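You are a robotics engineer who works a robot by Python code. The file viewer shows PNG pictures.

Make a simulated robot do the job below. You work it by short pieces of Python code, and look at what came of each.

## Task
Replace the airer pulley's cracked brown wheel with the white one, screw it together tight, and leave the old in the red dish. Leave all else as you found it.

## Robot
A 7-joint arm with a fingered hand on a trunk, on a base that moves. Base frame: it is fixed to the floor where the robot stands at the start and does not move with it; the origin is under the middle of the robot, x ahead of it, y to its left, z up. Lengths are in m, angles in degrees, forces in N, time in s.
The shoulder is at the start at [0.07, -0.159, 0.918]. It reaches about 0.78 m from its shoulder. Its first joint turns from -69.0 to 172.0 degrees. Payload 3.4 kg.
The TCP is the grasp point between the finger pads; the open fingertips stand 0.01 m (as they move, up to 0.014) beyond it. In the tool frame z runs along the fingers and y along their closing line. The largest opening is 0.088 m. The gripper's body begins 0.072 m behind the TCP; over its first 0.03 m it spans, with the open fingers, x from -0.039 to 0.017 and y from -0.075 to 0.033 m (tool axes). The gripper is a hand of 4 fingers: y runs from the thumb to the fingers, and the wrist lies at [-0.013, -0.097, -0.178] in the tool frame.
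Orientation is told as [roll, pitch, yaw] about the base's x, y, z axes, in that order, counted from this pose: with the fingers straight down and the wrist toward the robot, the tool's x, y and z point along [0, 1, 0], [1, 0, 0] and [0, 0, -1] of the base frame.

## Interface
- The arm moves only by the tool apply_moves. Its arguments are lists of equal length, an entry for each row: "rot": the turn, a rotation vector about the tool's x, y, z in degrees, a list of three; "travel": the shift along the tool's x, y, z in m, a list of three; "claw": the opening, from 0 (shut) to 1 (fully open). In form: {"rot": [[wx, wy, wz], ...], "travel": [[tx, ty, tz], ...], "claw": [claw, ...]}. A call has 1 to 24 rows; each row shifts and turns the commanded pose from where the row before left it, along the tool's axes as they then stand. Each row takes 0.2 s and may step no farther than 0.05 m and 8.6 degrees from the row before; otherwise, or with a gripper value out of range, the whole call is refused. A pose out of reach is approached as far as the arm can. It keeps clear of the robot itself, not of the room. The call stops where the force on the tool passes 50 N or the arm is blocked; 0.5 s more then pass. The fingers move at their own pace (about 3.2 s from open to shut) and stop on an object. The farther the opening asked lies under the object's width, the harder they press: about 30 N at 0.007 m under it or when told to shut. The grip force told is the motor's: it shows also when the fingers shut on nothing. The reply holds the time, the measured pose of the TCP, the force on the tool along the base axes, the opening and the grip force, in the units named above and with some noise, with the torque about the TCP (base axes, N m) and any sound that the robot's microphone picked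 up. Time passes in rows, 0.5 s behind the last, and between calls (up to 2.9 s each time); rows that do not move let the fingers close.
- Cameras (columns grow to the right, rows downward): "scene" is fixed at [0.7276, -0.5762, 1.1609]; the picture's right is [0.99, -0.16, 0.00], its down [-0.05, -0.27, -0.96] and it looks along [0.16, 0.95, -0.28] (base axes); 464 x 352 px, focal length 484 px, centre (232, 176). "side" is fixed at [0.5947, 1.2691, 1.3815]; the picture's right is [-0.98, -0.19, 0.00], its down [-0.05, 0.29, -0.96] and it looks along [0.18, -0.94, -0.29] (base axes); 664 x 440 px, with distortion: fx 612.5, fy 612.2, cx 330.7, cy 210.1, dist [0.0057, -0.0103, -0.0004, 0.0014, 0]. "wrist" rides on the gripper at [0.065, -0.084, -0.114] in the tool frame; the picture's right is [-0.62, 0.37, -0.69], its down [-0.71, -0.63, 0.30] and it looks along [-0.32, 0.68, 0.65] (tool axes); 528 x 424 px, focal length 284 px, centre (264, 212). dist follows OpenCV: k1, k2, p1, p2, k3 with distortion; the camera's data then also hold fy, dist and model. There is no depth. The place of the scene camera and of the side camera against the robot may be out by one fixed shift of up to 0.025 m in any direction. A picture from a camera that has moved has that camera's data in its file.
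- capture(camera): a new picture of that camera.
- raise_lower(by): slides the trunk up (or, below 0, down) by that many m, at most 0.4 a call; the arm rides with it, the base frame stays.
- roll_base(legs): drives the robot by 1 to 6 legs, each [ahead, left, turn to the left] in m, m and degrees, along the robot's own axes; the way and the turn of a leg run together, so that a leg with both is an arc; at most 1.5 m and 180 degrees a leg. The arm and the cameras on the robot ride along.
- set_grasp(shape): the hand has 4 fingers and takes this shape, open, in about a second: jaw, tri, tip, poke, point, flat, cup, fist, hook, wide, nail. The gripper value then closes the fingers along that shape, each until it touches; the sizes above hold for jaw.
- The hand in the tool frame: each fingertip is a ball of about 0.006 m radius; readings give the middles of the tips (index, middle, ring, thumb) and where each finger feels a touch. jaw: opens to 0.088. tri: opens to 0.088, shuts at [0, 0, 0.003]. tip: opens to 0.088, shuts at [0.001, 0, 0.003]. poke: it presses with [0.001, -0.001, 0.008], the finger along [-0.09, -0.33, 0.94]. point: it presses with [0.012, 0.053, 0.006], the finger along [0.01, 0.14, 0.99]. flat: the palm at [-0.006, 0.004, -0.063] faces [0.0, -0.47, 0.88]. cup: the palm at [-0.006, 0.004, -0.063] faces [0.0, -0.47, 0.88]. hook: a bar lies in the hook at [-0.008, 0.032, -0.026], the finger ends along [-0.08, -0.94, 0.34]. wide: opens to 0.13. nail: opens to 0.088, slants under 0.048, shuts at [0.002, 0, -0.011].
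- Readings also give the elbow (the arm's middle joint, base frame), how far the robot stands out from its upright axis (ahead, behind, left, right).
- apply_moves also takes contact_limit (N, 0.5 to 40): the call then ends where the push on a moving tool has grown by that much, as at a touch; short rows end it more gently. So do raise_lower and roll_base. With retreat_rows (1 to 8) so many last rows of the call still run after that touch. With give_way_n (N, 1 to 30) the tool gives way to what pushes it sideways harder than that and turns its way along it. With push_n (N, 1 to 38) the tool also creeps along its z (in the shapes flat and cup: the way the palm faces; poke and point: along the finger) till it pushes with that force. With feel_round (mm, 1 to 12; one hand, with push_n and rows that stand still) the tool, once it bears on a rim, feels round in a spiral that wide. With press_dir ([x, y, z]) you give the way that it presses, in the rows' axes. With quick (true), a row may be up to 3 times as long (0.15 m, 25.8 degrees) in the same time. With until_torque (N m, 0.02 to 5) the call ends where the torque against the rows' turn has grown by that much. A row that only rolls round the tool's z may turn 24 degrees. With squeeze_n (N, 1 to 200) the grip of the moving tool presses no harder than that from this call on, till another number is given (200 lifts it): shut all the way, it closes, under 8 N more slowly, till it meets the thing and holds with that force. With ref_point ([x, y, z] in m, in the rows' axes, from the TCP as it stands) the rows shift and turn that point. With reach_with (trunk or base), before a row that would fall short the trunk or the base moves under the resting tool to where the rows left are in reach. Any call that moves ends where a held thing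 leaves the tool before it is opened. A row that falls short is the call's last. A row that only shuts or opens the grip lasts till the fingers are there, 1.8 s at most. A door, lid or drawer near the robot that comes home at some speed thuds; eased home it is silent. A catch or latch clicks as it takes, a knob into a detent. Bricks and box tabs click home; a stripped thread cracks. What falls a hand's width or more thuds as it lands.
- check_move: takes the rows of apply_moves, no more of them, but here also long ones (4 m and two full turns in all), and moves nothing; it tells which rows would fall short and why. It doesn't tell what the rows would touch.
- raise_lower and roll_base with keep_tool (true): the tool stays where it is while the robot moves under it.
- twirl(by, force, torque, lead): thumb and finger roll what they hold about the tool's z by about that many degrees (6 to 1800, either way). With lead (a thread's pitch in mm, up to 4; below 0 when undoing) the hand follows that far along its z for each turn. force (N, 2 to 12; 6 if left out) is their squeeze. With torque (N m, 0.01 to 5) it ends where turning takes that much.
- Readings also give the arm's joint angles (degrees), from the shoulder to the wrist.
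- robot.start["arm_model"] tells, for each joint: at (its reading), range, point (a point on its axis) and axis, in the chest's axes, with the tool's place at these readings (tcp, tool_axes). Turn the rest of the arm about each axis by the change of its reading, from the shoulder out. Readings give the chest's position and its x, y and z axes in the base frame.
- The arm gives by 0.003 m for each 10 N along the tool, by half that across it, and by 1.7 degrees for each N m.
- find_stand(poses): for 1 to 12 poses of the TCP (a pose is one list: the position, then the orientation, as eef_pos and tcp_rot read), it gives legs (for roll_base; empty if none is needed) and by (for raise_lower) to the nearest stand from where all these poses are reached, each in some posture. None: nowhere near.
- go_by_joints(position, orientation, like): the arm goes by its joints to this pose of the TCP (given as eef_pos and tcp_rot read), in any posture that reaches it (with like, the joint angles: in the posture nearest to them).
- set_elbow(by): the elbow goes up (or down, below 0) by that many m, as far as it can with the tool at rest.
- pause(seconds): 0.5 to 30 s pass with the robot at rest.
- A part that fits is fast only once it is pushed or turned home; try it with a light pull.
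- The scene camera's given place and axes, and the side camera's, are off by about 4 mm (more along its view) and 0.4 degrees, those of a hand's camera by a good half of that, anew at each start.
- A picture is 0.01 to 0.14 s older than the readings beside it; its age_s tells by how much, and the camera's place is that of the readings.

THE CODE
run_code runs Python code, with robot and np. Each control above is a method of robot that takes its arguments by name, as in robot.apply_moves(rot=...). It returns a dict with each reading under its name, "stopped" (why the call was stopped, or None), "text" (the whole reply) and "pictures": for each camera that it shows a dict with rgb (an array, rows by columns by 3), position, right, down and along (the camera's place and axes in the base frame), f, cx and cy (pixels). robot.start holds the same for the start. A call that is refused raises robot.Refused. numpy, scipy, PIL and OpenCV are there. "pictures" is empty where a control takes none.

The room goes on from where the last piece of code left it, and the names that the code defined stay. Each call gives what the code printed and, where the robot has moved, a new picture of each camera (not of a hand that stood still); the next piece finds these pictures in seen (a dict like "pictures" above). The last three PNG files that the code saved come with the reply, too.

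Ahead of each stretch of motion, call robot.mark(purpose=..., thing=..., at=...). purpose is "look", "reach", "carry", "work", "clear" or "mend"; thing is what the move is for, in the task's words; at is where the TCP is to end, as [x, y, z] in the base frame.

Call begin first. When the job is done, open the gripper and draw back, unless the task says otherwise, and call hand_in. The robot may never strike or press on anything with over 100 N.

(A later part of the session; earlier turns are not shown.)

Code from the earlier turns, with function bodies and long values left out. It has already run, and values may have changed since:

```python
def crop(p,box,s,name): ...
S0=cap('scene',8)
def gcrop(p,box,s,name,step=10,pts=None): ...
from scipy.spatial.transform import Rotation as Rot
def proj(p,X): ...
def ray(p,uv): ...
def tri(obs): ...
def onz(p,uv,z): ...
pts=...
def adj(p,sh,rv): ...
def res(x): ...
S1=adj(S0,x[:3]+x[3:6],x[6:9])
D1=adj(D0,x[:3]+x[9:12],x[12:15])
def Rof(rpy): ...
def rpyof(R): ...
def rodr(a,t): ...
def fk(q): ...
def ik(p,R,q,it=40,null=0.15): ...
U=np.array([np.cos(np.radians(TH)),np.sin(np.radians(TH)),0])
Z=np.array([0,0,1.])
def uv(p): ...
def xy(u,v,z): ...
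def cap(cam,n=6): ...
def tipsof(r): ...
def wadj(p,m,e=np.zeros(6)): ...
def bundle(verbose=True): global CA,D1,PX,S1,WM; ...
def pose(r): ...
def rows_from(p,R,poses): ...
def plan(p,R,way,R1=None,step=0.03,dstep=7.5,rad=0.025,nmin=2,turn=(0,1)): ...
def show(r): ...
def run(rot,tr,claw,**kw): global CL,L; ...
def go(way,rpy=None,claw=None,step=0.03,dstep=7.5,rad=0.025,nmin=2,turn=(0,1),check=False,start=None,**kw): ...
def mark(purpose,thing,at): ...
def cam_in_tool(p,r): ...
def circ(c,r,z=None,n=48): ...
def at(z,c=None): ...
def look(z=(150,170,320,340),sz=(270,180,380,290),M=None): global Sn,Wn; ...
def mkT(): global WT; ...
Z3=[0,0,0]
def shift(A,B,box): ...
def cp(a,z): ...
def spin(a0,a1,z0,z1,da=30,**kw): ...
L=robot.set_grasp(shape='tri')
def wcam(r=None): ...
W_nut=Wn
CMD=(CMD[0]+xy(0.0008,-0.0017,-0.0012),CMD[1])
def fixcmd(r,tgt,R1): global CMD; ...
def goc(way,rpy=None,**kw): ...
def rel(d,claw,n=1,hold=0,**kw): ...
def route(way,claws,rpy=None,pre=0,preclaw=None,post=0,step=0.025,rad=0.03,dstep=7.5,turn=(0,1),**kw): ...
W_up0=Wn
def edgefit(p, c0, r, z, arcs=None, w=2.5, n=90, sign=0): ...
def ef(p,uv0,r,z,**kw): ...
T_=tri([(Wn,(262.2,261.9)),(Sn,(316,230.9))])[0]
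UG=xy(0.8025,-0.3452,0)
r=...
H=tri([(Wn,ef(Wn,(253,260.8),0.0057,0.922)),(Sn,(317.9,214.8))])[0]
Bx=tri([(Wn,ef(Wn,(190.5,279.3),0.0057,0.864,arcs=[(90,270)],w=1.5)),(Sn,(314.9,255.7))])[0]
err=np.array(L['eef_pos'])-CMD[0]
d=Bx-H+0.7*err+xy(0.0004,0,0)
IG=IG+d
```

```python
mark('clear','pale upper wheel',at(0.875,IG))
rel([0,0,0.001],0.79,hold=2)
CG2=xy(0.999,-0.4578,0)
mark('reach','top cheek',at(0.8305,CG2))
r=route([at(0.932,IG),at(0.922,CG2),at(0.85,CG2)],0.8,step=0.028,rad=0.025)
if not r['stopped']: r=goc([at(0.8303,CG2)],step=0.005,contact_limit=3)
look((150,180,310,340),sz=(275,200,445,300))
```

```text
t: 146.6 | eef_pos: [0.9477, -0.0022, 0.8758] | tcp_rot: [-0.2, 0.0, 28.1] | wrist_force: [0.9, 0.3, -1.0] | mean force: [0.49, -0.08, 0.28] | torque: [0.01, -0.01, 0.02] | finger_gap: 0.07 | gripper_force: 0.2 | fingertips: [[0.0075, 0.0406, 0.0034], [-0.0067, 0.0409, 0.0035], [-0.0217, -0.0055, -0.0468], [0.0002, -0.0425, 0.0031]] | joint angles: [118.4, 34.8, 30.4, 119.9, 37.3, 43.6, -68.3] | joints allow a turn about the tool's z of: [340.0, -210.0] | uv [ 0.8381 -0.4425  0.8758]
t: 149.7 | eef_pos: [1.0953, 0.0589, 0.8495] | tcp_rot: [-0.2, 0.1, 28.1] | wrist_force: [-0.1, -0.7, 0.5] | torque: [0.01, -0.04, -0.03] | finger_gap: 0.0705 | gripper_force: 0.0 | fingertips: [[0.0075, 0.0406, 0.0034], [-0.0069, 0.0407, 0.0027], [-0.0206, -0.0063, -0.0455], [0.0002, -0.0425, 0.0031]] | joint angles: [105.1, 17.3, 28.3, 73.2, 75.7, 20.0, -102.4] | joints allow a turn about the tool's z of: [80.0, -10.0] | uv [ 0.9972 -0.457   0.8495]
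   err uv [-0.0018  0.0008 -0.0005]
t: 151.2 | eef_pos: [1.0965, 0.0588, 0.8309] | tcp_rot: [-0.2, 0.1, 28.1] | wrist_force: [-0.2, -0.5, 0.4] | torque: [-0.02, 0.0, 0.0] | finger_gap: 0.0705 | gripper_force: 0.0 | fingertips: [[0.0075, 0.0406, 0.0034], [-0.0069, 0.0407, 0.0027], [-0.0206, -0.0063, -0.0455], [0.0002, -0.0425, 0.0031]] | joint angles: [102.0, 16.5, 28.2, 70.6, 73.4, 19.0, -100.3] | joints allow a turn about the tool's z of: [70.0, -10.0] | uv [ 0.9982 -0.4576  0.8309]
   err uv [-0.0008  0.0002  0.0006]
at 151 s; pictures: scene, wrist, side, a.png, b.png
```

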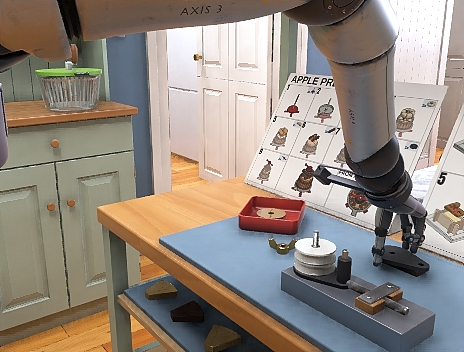

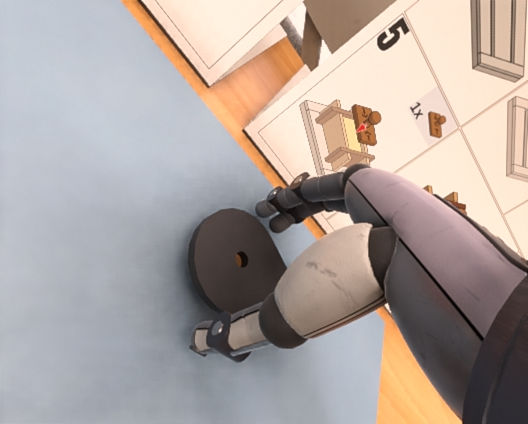

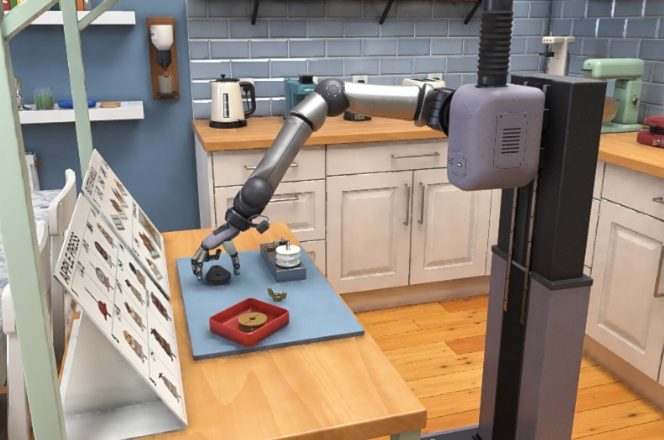

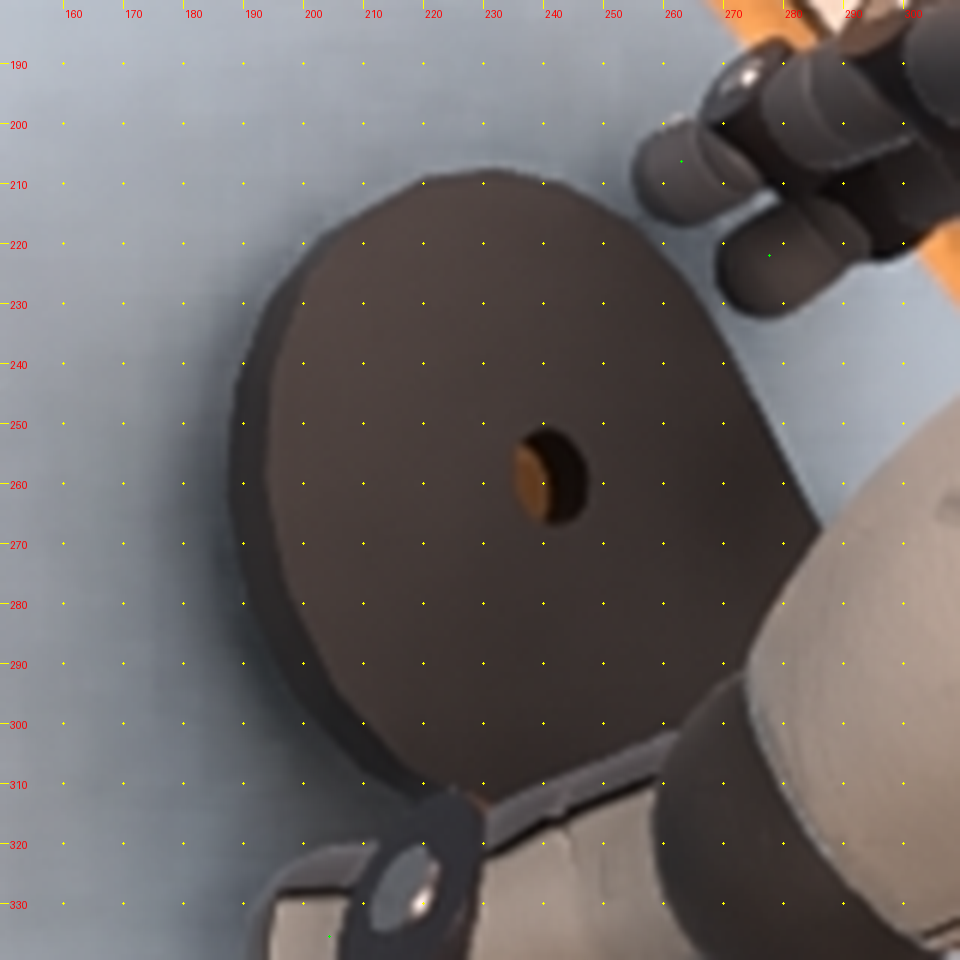

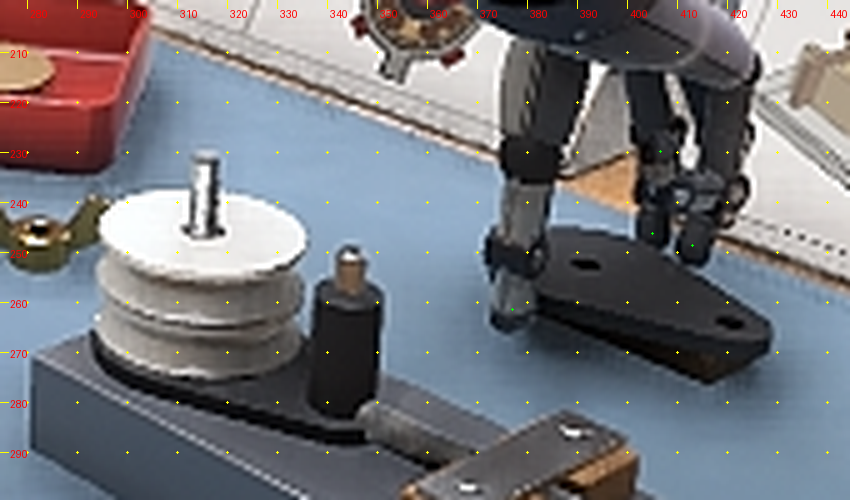

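```python
S_bare=Sn
r=rel(xy(-0.0003,0.0003,-0.0007),0.0,hold=6,squeeze_n=12)
W_c0=cap('wrist',5); gcrop(W_c0,(150,180,310,340),6,'c.png')
Rt=Rot.from_rotvec(-np.radians(3)*U).as_matrix()@CMD[1]
print('tail dir',Rt@[-1,0,0])
if abs(L['finger_gap']-0.051)<0.004:
    CH=xy(0.8375,-0.443,0)
    mark('carry','top cheek',at(0.913,CH))
    route([at(0.922,CG2),at(0.933,CH),at(0.9135,CH)],0.0,rpy=rpyof(Rt),step=0.024,rad=0.03,turn=(0.15,0.8),post=2)
look((150,180,310,340),sz=(280,195,360,275))
```

```text
t: 153.9 | eef_pos: [1.097, 0.0572, 0.8295] | tcp_rot: [-0.2, 0.1, 28.1] | wrist_force: [0.3, -0.1, 0.2] | mean force: [-0.06, 0.25, 0.09] | torque: [-0.01, 0.01, 0.0] | finger_gap: 0.0487 | gripper_force: 12.5 | fingertips: [[0.0078, 0.0316, 0.0029], [-0.0071, 0.0292, 0.0034], [-0.0215, -0.0041, -0.0553], [0.0003, -0.0326, 0.002]] | touch: [[0.0056, 0.0276, 0.0027], [-0.0068, 0.0246, 0.0036], -, [0.0012, -0.0293, 0.0013]] | joint angles: [101.8, 16.5, 28.2, 70.6, 72.9, 18.9, -99.9] | joints allow a turn about the tool's z of: [70.0, -10.0] | uv [ 0.9979 -0.4593  0.8295]
tail dir [ 0.4688 -0.8817  0.0523]
t: 157.6 | eef_pos: [0.946, -0.0053, 0.9163] | tcp_rot: [-3.1, 0.0, 28.0] | wrist_force: [1.6, -0.6, -1.7] | mean force: [0.13, -0.24, -1.54] | torque: [0.01, 0.03, 0.03] | finger_gap: 0.0487 | gripper_force: 11.8 | fingertips: [[0.0078, 0.0316, 0.0029], [-0.0071, 0.0292, 0.0034], [-0.0204, -0.0037, -0.0548], [0.0003, -0.0326, 0.002]] | touch: [[0.0063, 0.0275, 0.003], [-0.008, 0.0254, 0.0025], -, [0.0003, -0.0291, 0.0027]] | joint angles: [128.7, 31.4, 27.6, 123.4, 46.6, 43.3, -71.7] | joints allow a turn about the tool's z of: [340.0, -220.0] | uv [ 0.8351 -0.4444  0.9163]
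   err uv [-0.0024 -0.0014  0.0028]
at 158 s; pictures: scene, wrist, side, c.png, a.png, b.png
```

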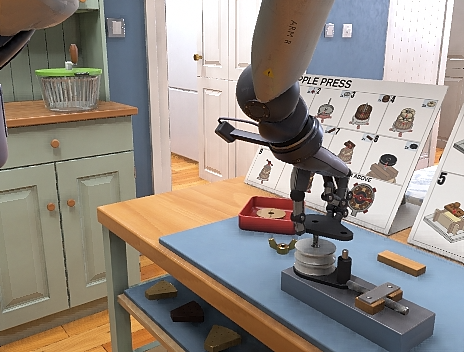

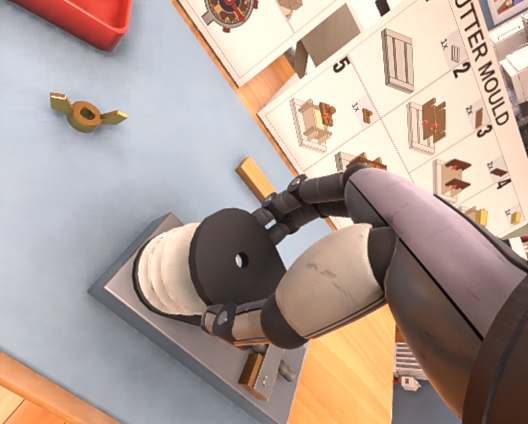

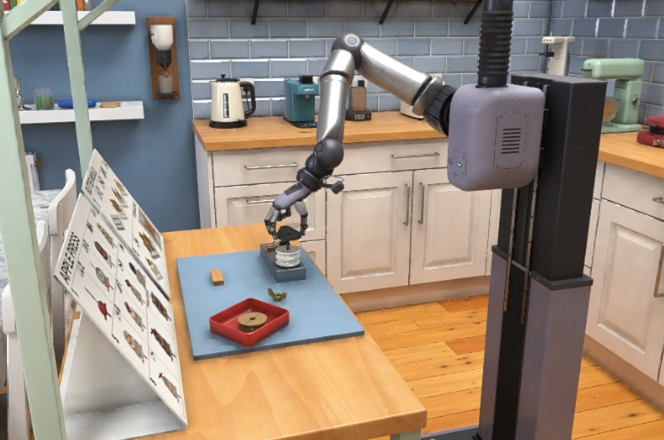

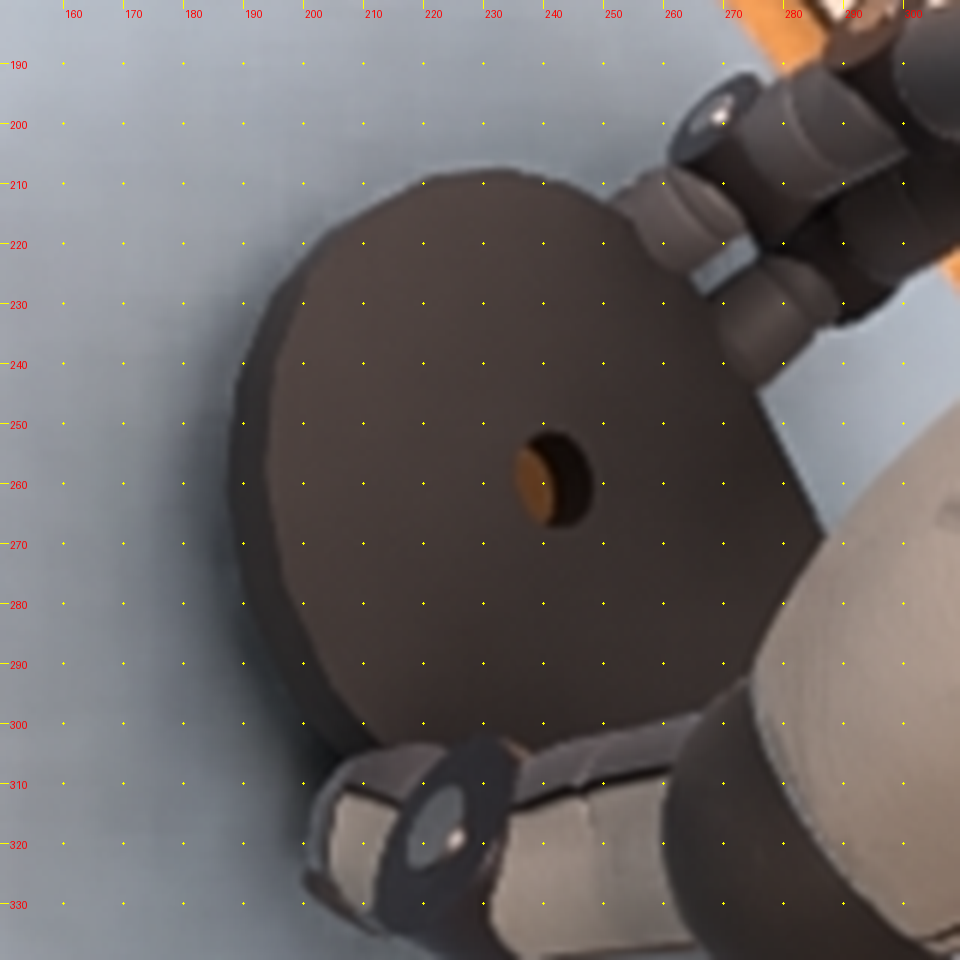

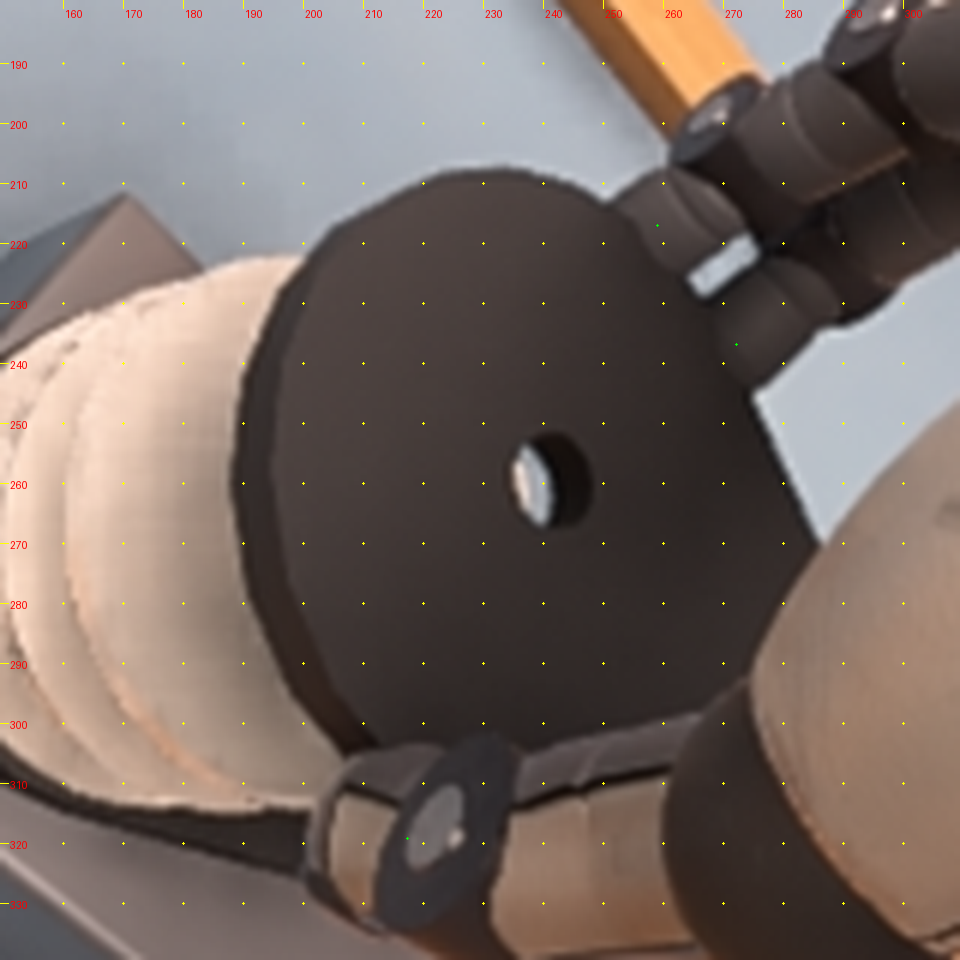

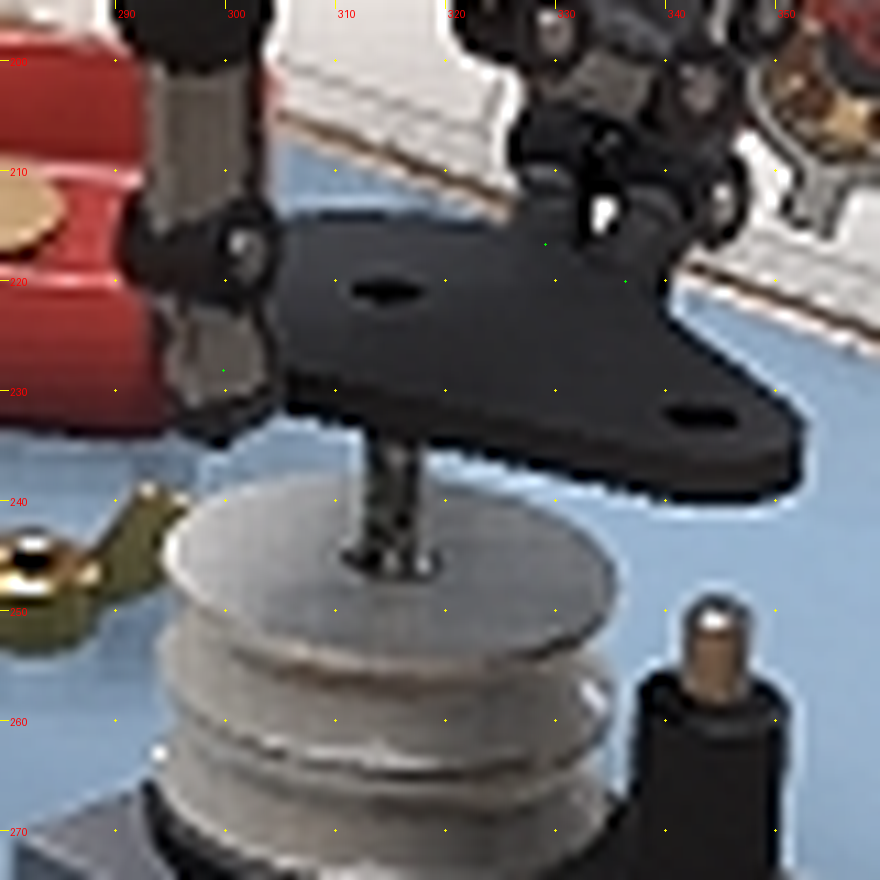

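```python
def blob(p,uv0,rx,ry):
    g=p['rgb'].astype(float).mean(2); x0,y0=int(round(uv0[0])),int(round(uv0[1]))
    a=g[y0-ry:y0+ry+1,x0-rx:x0+rx+1]; w=np.clip(np.percentile(a,70)-a-3,0,None); Y,X=np.mgrid[y0-ry:y0+ry+1,x0-rx:x0+rx+1]
    return np.array([(w*X).sum(),(w*Y).sum()])/w.sum()
Sn['rgb']=cap('scene',8)['rgb']
h1=blob(Sn,(314.6,220.8),5,3); h2=blob(Sn,(343.4,232.3),5,2); print(h1,h2)
H,e=tri([(Wn,(241.3,259.5)),(Sn,h1)]); print('hole',uv(H),e)
wc=ef(Wn,proj(Wn,xy(0.8378,-0.4405,0.88))[0],0.0275,0.8795,arcs=[(92,115),(240,268)],w=3)
Bx,e=tri([(Wn,wc),(Sn,(315.1,245.4))]); print('wheel',uv(Bx),e)
print('ref',uv(onz(W_up0,(286.8,248.8),0.8997)),uv(onz(W_up0,(207.8,202),0.8413)),uv(onz(W_nut,(231.8,264.2),0.8997)),uv(onz(W_nut,(175.3,218),0.8413)),'now',uv(onz(Wn,(170.6,211.2),0.8413)))
print('stud',uv(onz(Sn,(315.6,231.0),0.9)),'pin',uv(onz(Sn,(344.6,249.8),0.8909)))
for z in (0.912,0.913,0.914,0.915,0.916): t=onz(Sn,h2,z); print(z,uv(t),np.linalg.norm(t-H))
M=np.vstack([circ(Bx,0.0275),circ(H,0.0045,n=20),circ(H,0.029)])
gcrop(Wn,(130,190,300,340),6,'a.png',pts=proj(Wn,M)); gcrop(S_bare,(300,215,360,275),15,'b.png')
Dn=dict(D1); Dn['rgb']=cap('side',6)['rgb']; gcrop(Dn,(260,205,315,260),16,'c.png',pts=proj(Dn,np.array([H,Bx])))
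```

```text
[315.1581 221.724 ] [343.1468 232.4267]
hole [ 0.8353 -0.4401  0.914 ] [array([ 0.3, -0.1]), array([-0.1,  0.1])]
   fit (array([204.4094, 266.0445]), np.float64(0.027612863540905856), np.float64(2.2715704376505825))
wheel [ 0.8374 -0.4403  0.8793] [array([ 0.4, -0.1]), array([-0.1,  0.1])]
ref [ 0.8393 -0.4396  0.8997] [ 0.8711 -0.4093  0.8413] [ 0.8379 -0.4406  0.8997] [ 0.8707 -0.4108  0.8413] now [ 0.8711 -0.4099  0.8413]
stud [ 0.8379 -0.4395  0.9   ] pin [ 0.8384 -0.4896  0.8909]
0.912 [ 0.8407 -0.4835  0.912 ] 0.043775279223487326
0.913 [ 0.8387 -0.485   0.913 ] 0.04508591564707398
0.914 [ 0.8368 -0.4865  0.914 ] 0.04651205109876714
0.915 [ 0.8349 -0.4881  0.915 ] 0.0480434011507518
0.916 [ 0.833  -0.4896  0.916 ] 0.04967023535164969
at 158 s; pictures: a.png, b.png, c.png
```

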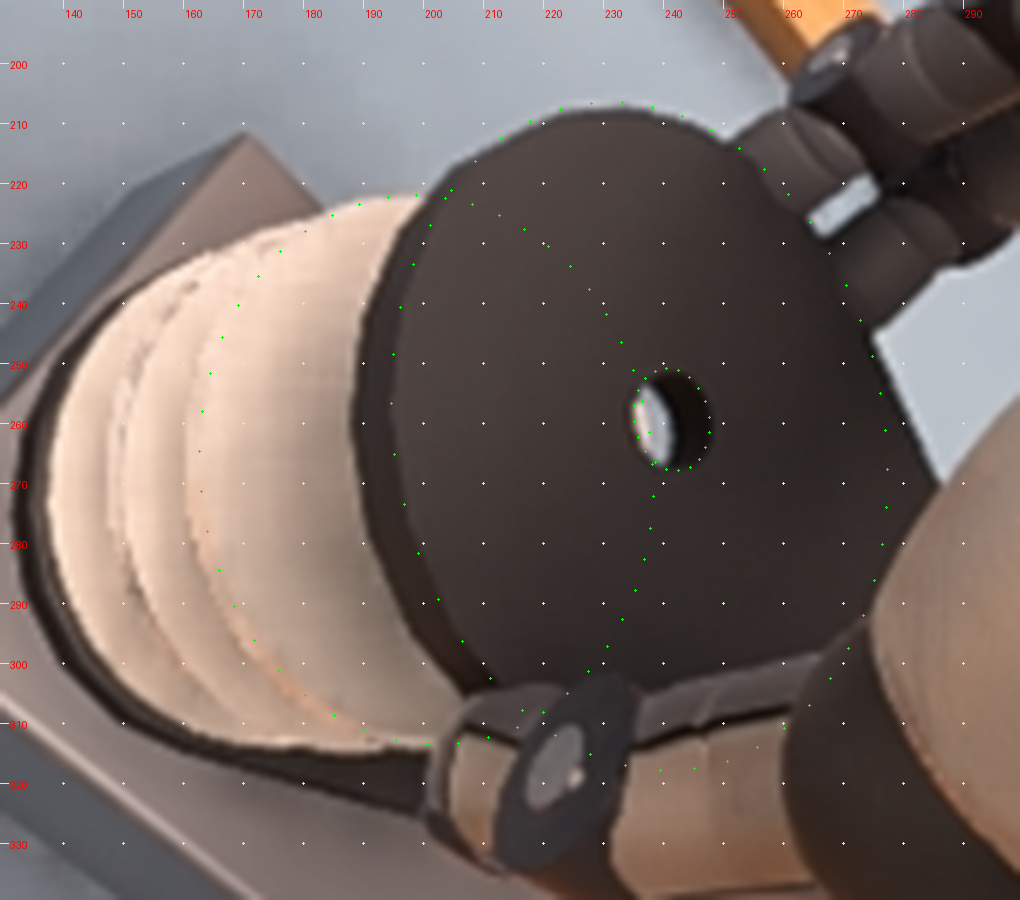

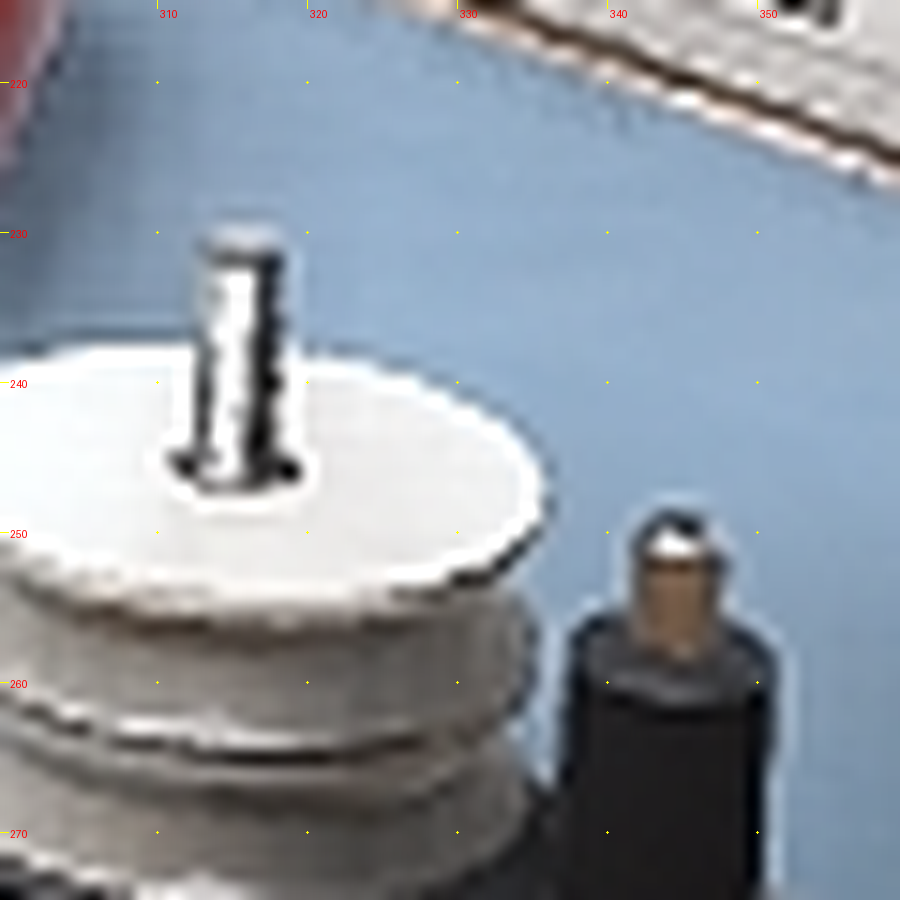

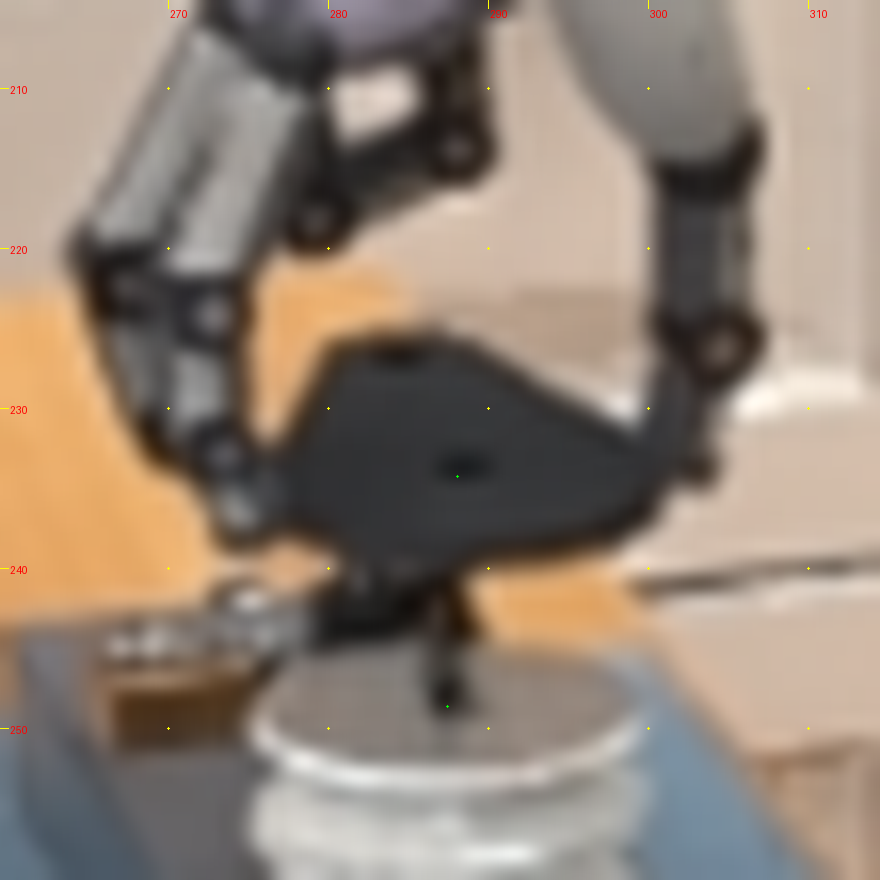

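```python
h1=(314.6,220.8);h2=(343.4,232.3)
H,e=tri([(Wn,(241.3,259.5)),(Sn,h1)]); print('hole',uv(H),e)
H2,e=tri([(Dn,(288.4,233.6)),(Sn,h1)]); print('hole sd',uv(H2),e)
T2,e=tri([(Dn,(284.6,226.6)),(Sn,h2)]); print('tail sd',uv(T2),e,uv(T2-H2))
a=tri([(D1,pts['stud']['d']),(S1,pts['stud']['s'])])[0]; b=tri([(D1,pts['pin']['d']),(S1,pts['pin']['s'])])[0]; print('orig',uv(b-a),uv(PX['pin']-PX['stud']))
print(shift(S0,Sn,(276,262,310,300)),shift(S0,Sn,(385,300,445,350)))
for z in (0.914,0.915,0.916,0.917): t=onz(Sn,h2,z); print(z,uv(t-H),np.linalg.norm(t-H))
```

```text
hole [ 0.8346 -0.4395  0.9152] [array([ 0.6, -0.2]), array([-0.2,  0.2])]
hole sd [ 0.8347 -0.4398  0.9155] [array([-0.,  0.]), array([ 0., -0.])]
tail sd [ 0.8324 -0.4902  0.9163] [array([-0.1, -0.1]), array([-0.2,  0.1])] [-0.0022 -0.0504  0.0008]
orig [ 0.001  -0.0499 -0.009 ] [ 0.0006 -0.0496 -0.0088]
(0.846, array([-2.1731,  0.3018])) (0.948, array([-2.0616, -0.2634]))
0.914 [ 0.0028 -0.047  -0.0012] 0.04709000877398526
0.915 [ 0.0009 -0.0485 -0.0002] 0.048544855027620785
0.916 [-0.001  -0.0501  0.0008] 0.050099144411334846
0.917 [-0.0029 -0.0516  0.0018] 0.051743916450334305
at 158 s; pictures: none, as the robot has not moved
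```

```python
CH=CH+xy(0.0028,-0.0018,0)
Rt=Rot.from_rotvec(np.radians(2.6)*Z).as_matrix()@CMD[1]
mark('carry','top cheek',at(0.908,CH))
goc([at(0.912,CH),at(0.9078,CH)],rpy=rpyof(Rt),step=0.0025,rad=0.001)
look((150,180,310,340),sz=(280,195,360,275))
Dn=dict(D1); Dn['rgb']=cap('side',6)['rgb']; gcrop(Dn,(260,205,315,260),16,'c.png')
```

```text
t: 159.0 | eef_pos: [0.9489, -0.005, 0.9103] | tcp_rot: [-2.9, 0.1, 30.4] | wrist_force: [0.0, -1.1, -1.9] | torque: [0.0, 0.03, -0.02] | finger_gap: 0.0488 | gripper_force: 12.2 | fingertips: [[0.0078, 0.0316, 0.0029], [-0.0078, 0.0294, 0.004], [-0.0204, -0.0037, -0.0548], [0.0009, -0.0331, 0.0031]] | touch: [[0.0061, 0.0283, 0.0031], [-0.008, 0.0253, 0.0044], -, [0.0018, -0.0292, 0.0018]] | joint angles: [127.5, 31.8, 27.0, 122.3, 44.5, 41.1, -72.8] | joints allow a turn about the tool's z of: [340.0, -210.0] | uv [ 0.8378 -0.4455  0.9103]
   err uv [-0.0025 -0.0007  0.0025]
at 159 s; pictures: scene, wrist, side, a.png, b.png, c.png
```

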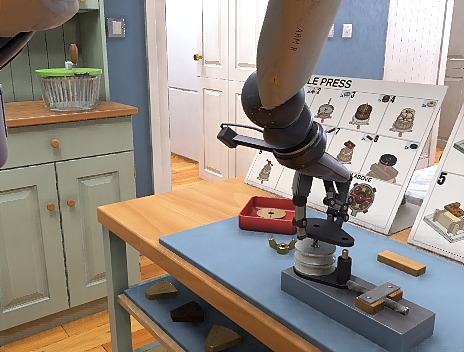

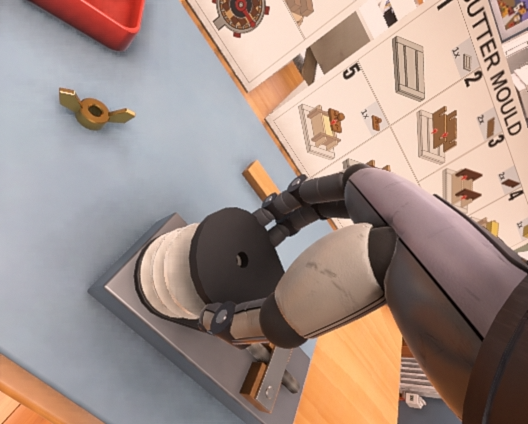

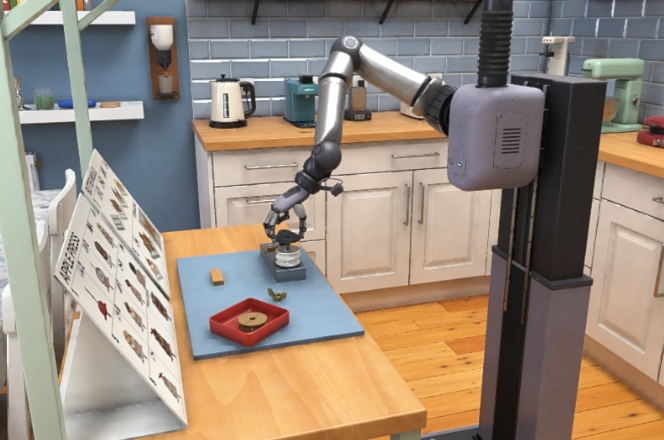

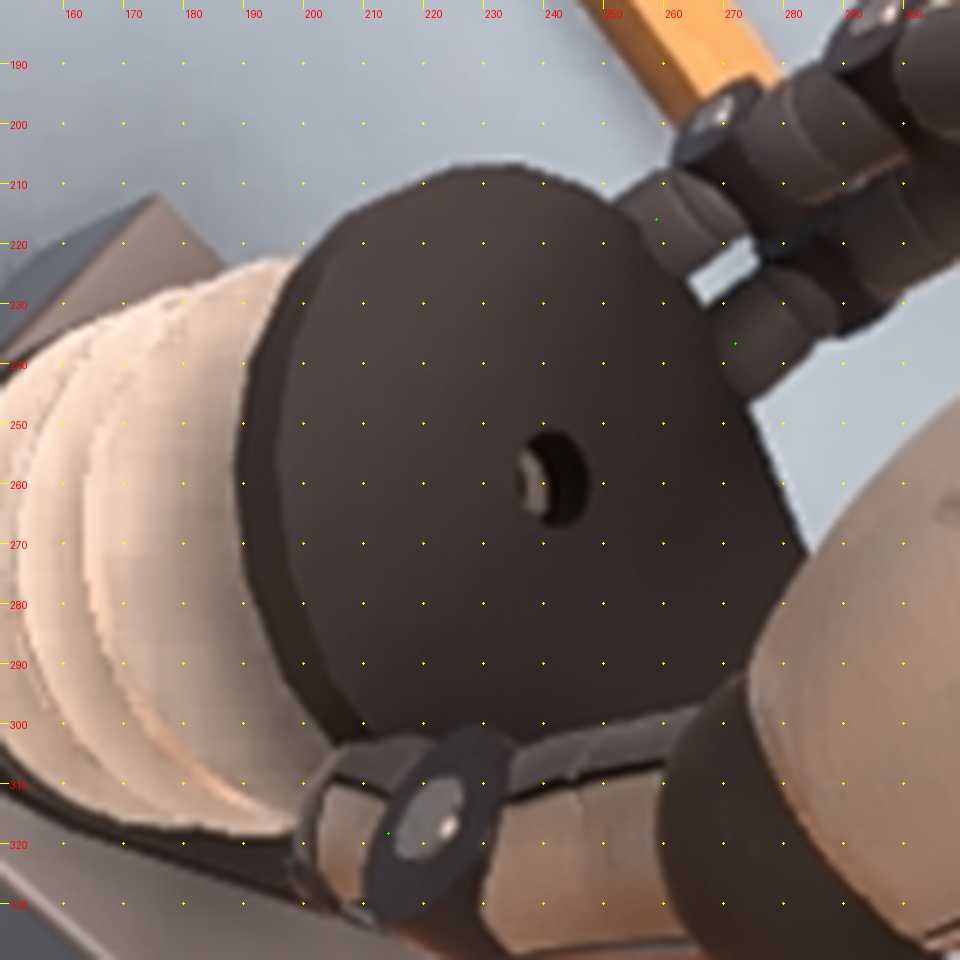

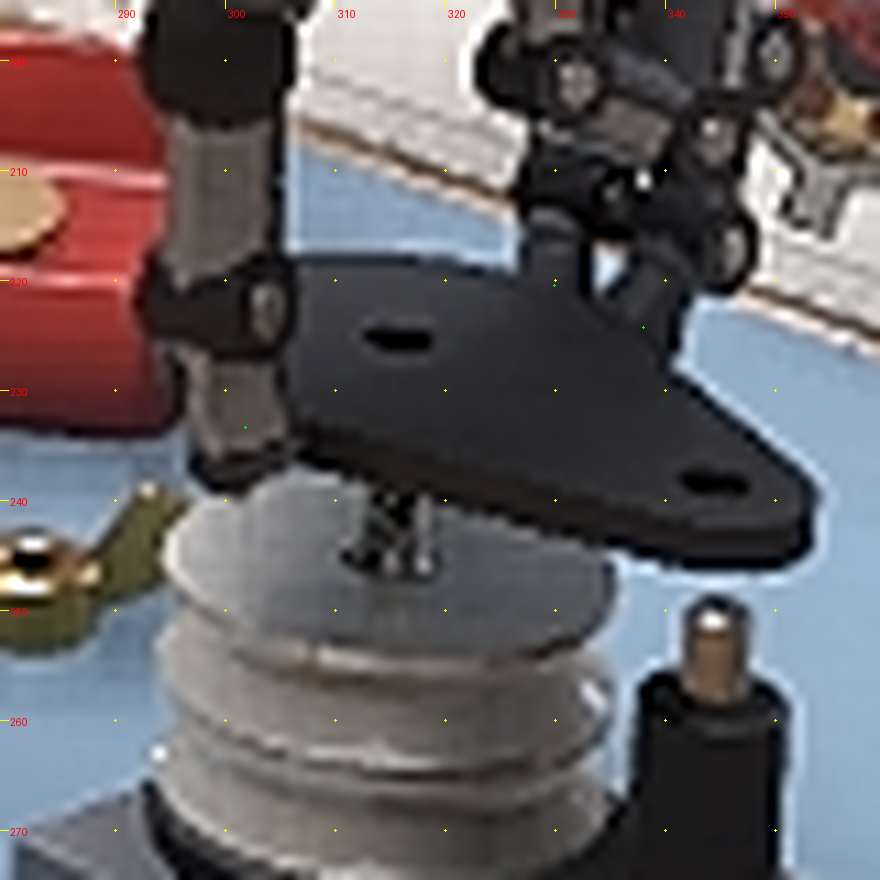

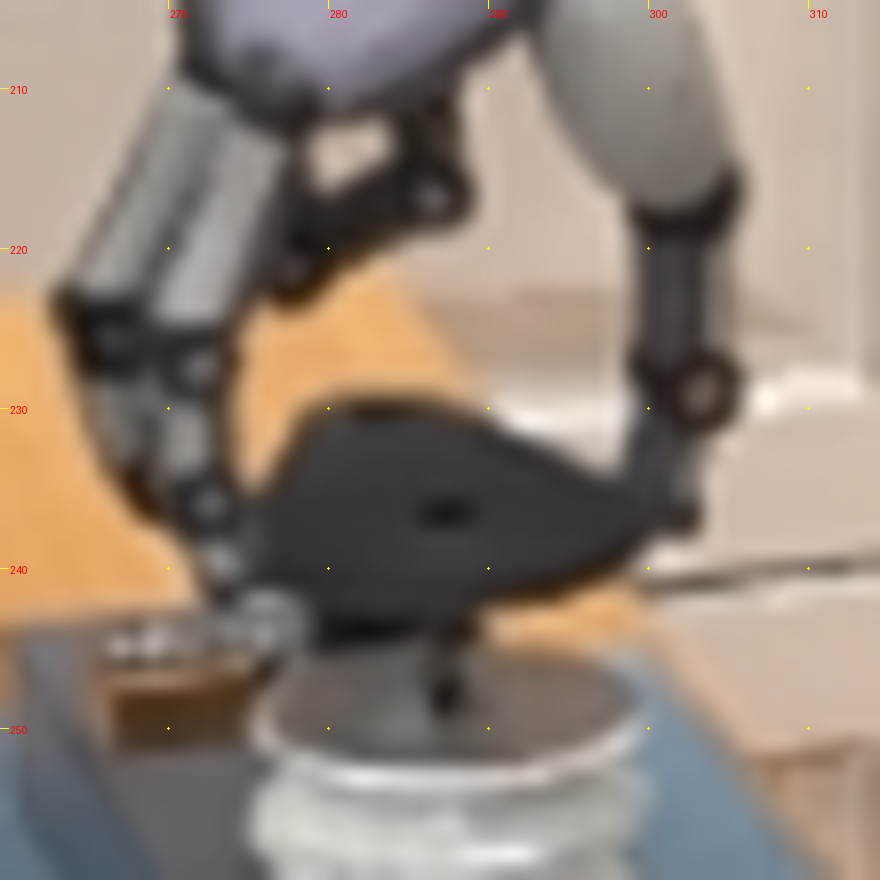

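```python
print(uv(tri([(Wn,(241.6,259.2)),(Sn,(315.7,225.2))])[0]))
CH=CH+xy(0.0002,-0.0002,0)
Rt=Rot.from_rotvec(np.radians(2.0)*Z).as_matrix()@CMD[1]
mark('carry','top cheek',at(0.899,CH))
goc([at(0.898,CH)],rpy=rpyof(Rt),step=0.003,contact_limit=3)
look((150,180,310,340),sz=(280,195,360,275))
Dn=dict(D1); Dn['rgb']=cap('side',6)['rgb']; gcrop(Dn,(260,205,315,260),16,'c.png')
```

```text
[ 0.8363 -0.4407  0.9093]
t: 160.5 | eef_pos: [0.9503, -0.0035, 0.8994] | tcp_rot: [-3.0, -0.2, 32.4] | wrist_force: [-0.4, 0.3, -1.0] | torque: [-0.02, -0.01, -0.01] | finger_gap: 0.048 | gripper_force: 12.2 | fingertips: [[0.0076, 0.0304, 0.003], [-0.0078, 0.0294, 0.004], [-0.0204, -0.0037, -0.0548], [-0.0002, -0.033, 0.0034]] | touch: [[0.0073, 0.0268, 0.0032], [-0.0066, 0.0246, 0.0043], -, [0.0014, -0.0293, 0.0028]] | joint angles: [125.5, 32.1, 26.9, 121.6, 40.9, 40.4, -72.4] | joints allow a turn about the tool's z of: [340.0, -210.0] | uv [ 0.8398 -0.4448  0.8994]
   err uv [-0.0007  0.0002  0.0014]
at 161 s; pictures: scene, wrist, side, a.png, b.png, c.png
```

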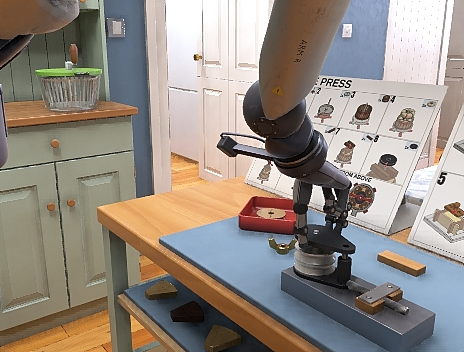

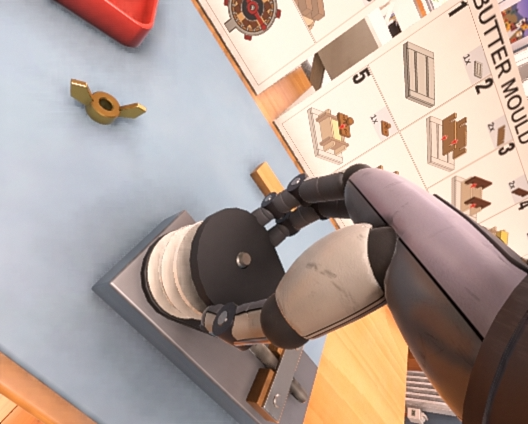

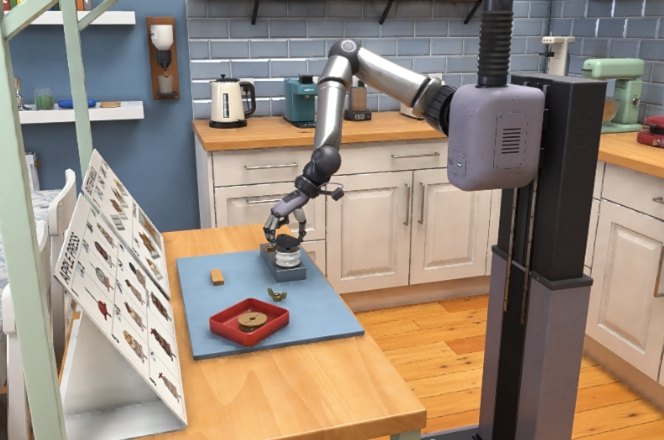

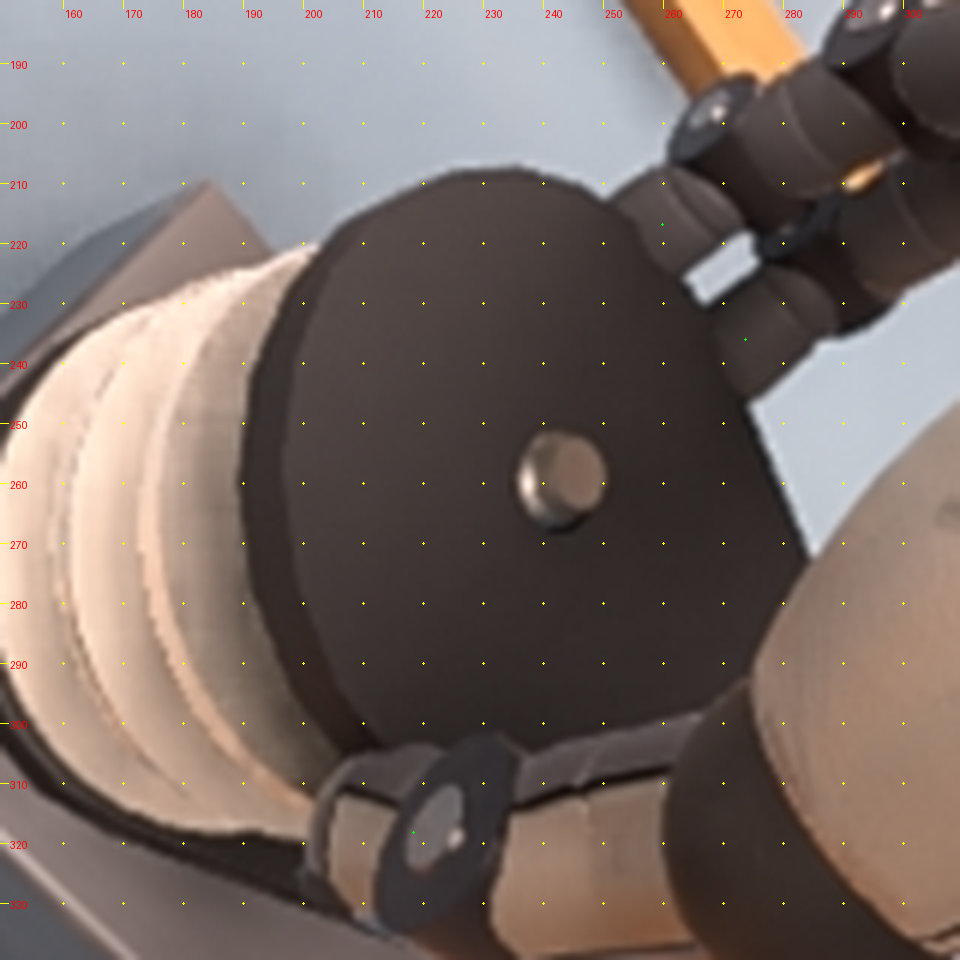

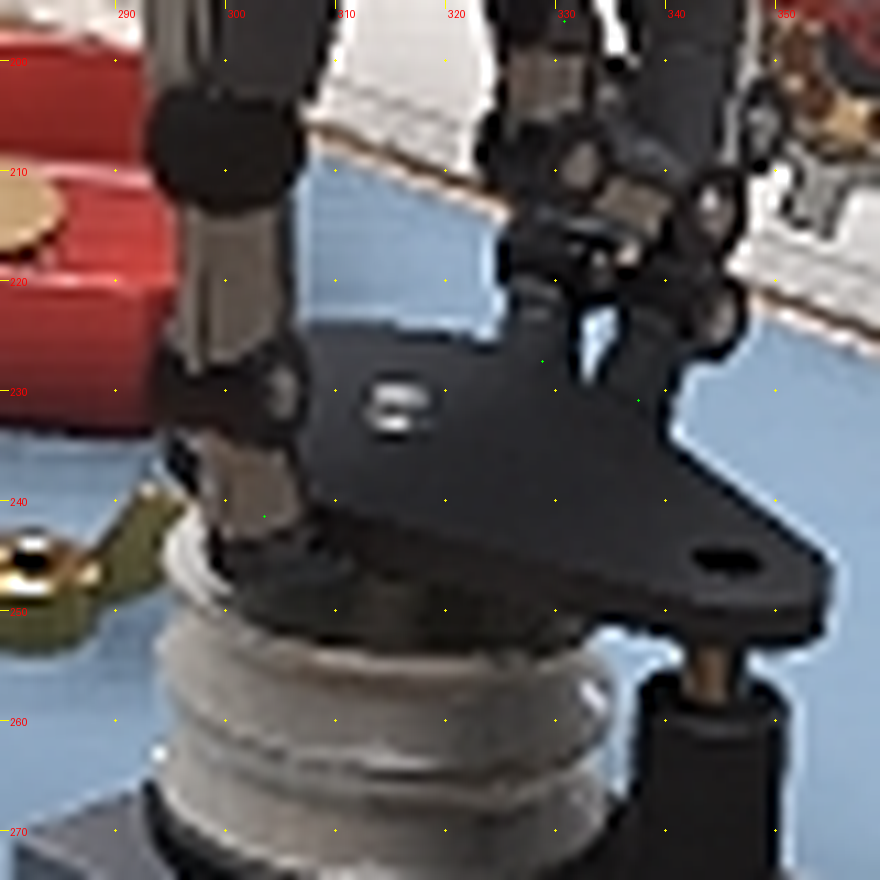

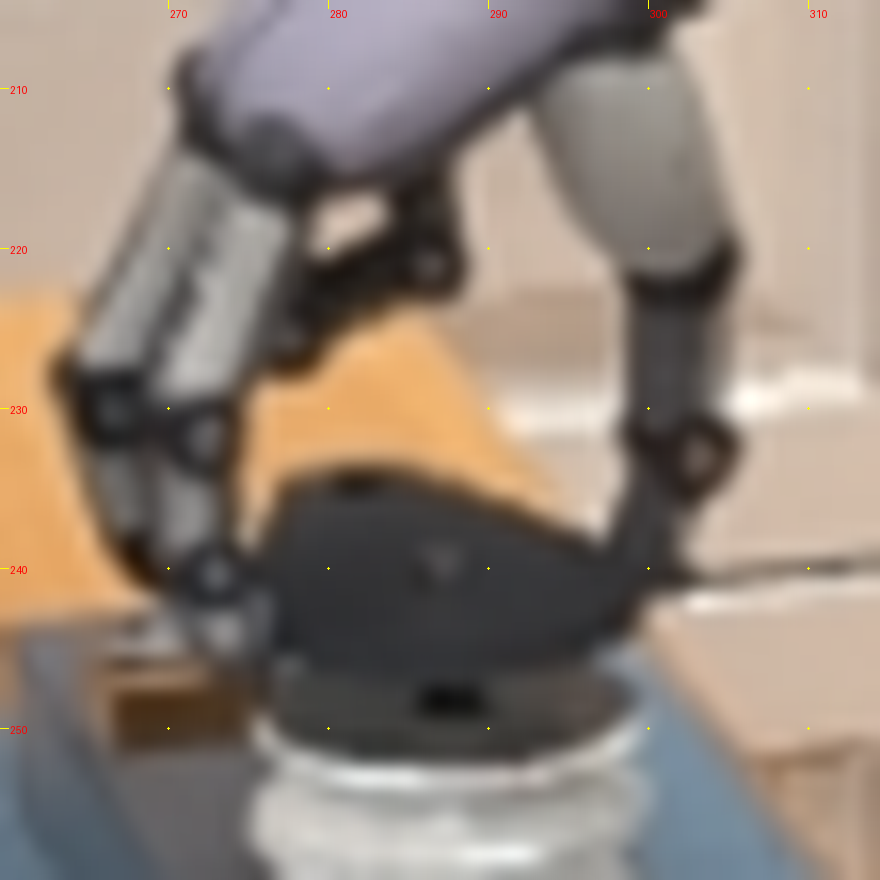

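```python
CH=CH+xy(-0.0005,0,0)
Rt=Rot.from_rotvec(np.radians(-1.4)*Z).as_matrix()@CMD[1]
mark('carry','top cheek',at(0.887,CH))
p,R=CMD
ps=[(at(0.898,CH),Rt)]+plan(at(0.898,CH),Rt,[at(0.8845,CH)],Rot.from_rotvec(np.radians(2)*U).as_matrix()@Rt,step=0.0025,turn=(0.5,1))
rot,tr=rows_from(p,R,ps); r=run(rot,tr,0.0,contact_limit=4); fixcmd(r,ps[-1][0],ps[-1][1])
look((150,180,310,340),sz=(280,195,360,275))
```

```text
t: 162.7 | eef_pos: [0.9501, -0.0043, 0.8867] | tcp_rot: [-1.3, 0.1, 31.2] | wrist_force: [-0.3, -0.2, 0.6] | torque: [-0.02, -0.01, 0.03] | finger_gap: 0.0479 | gripper_force: 12.5 | fingertips: [[0.0076, 0.0304, 0.003], [-0.0078, 0.0294, 0.004], [-0.0204, -0.0037, -0.0548], [-0.0001, -0.0327, 0.0017]] | touch: [[0.0069, 0.0271, 0.0027], [-0.0082, 0.025, 0.0041], -, [0.0011, -0.0291, 0.0027]] | joint angles: [122.8, 33.1, 27.3, 120.7, 38.4, 40.3, -69.9] | joints allow a turn about the tool's z of: [340.0, -210.0] | uv [ 0.8392 -0.4455  0.8867]
at 163 s; pictures: scene, wrist, side, a.png, b.png
```

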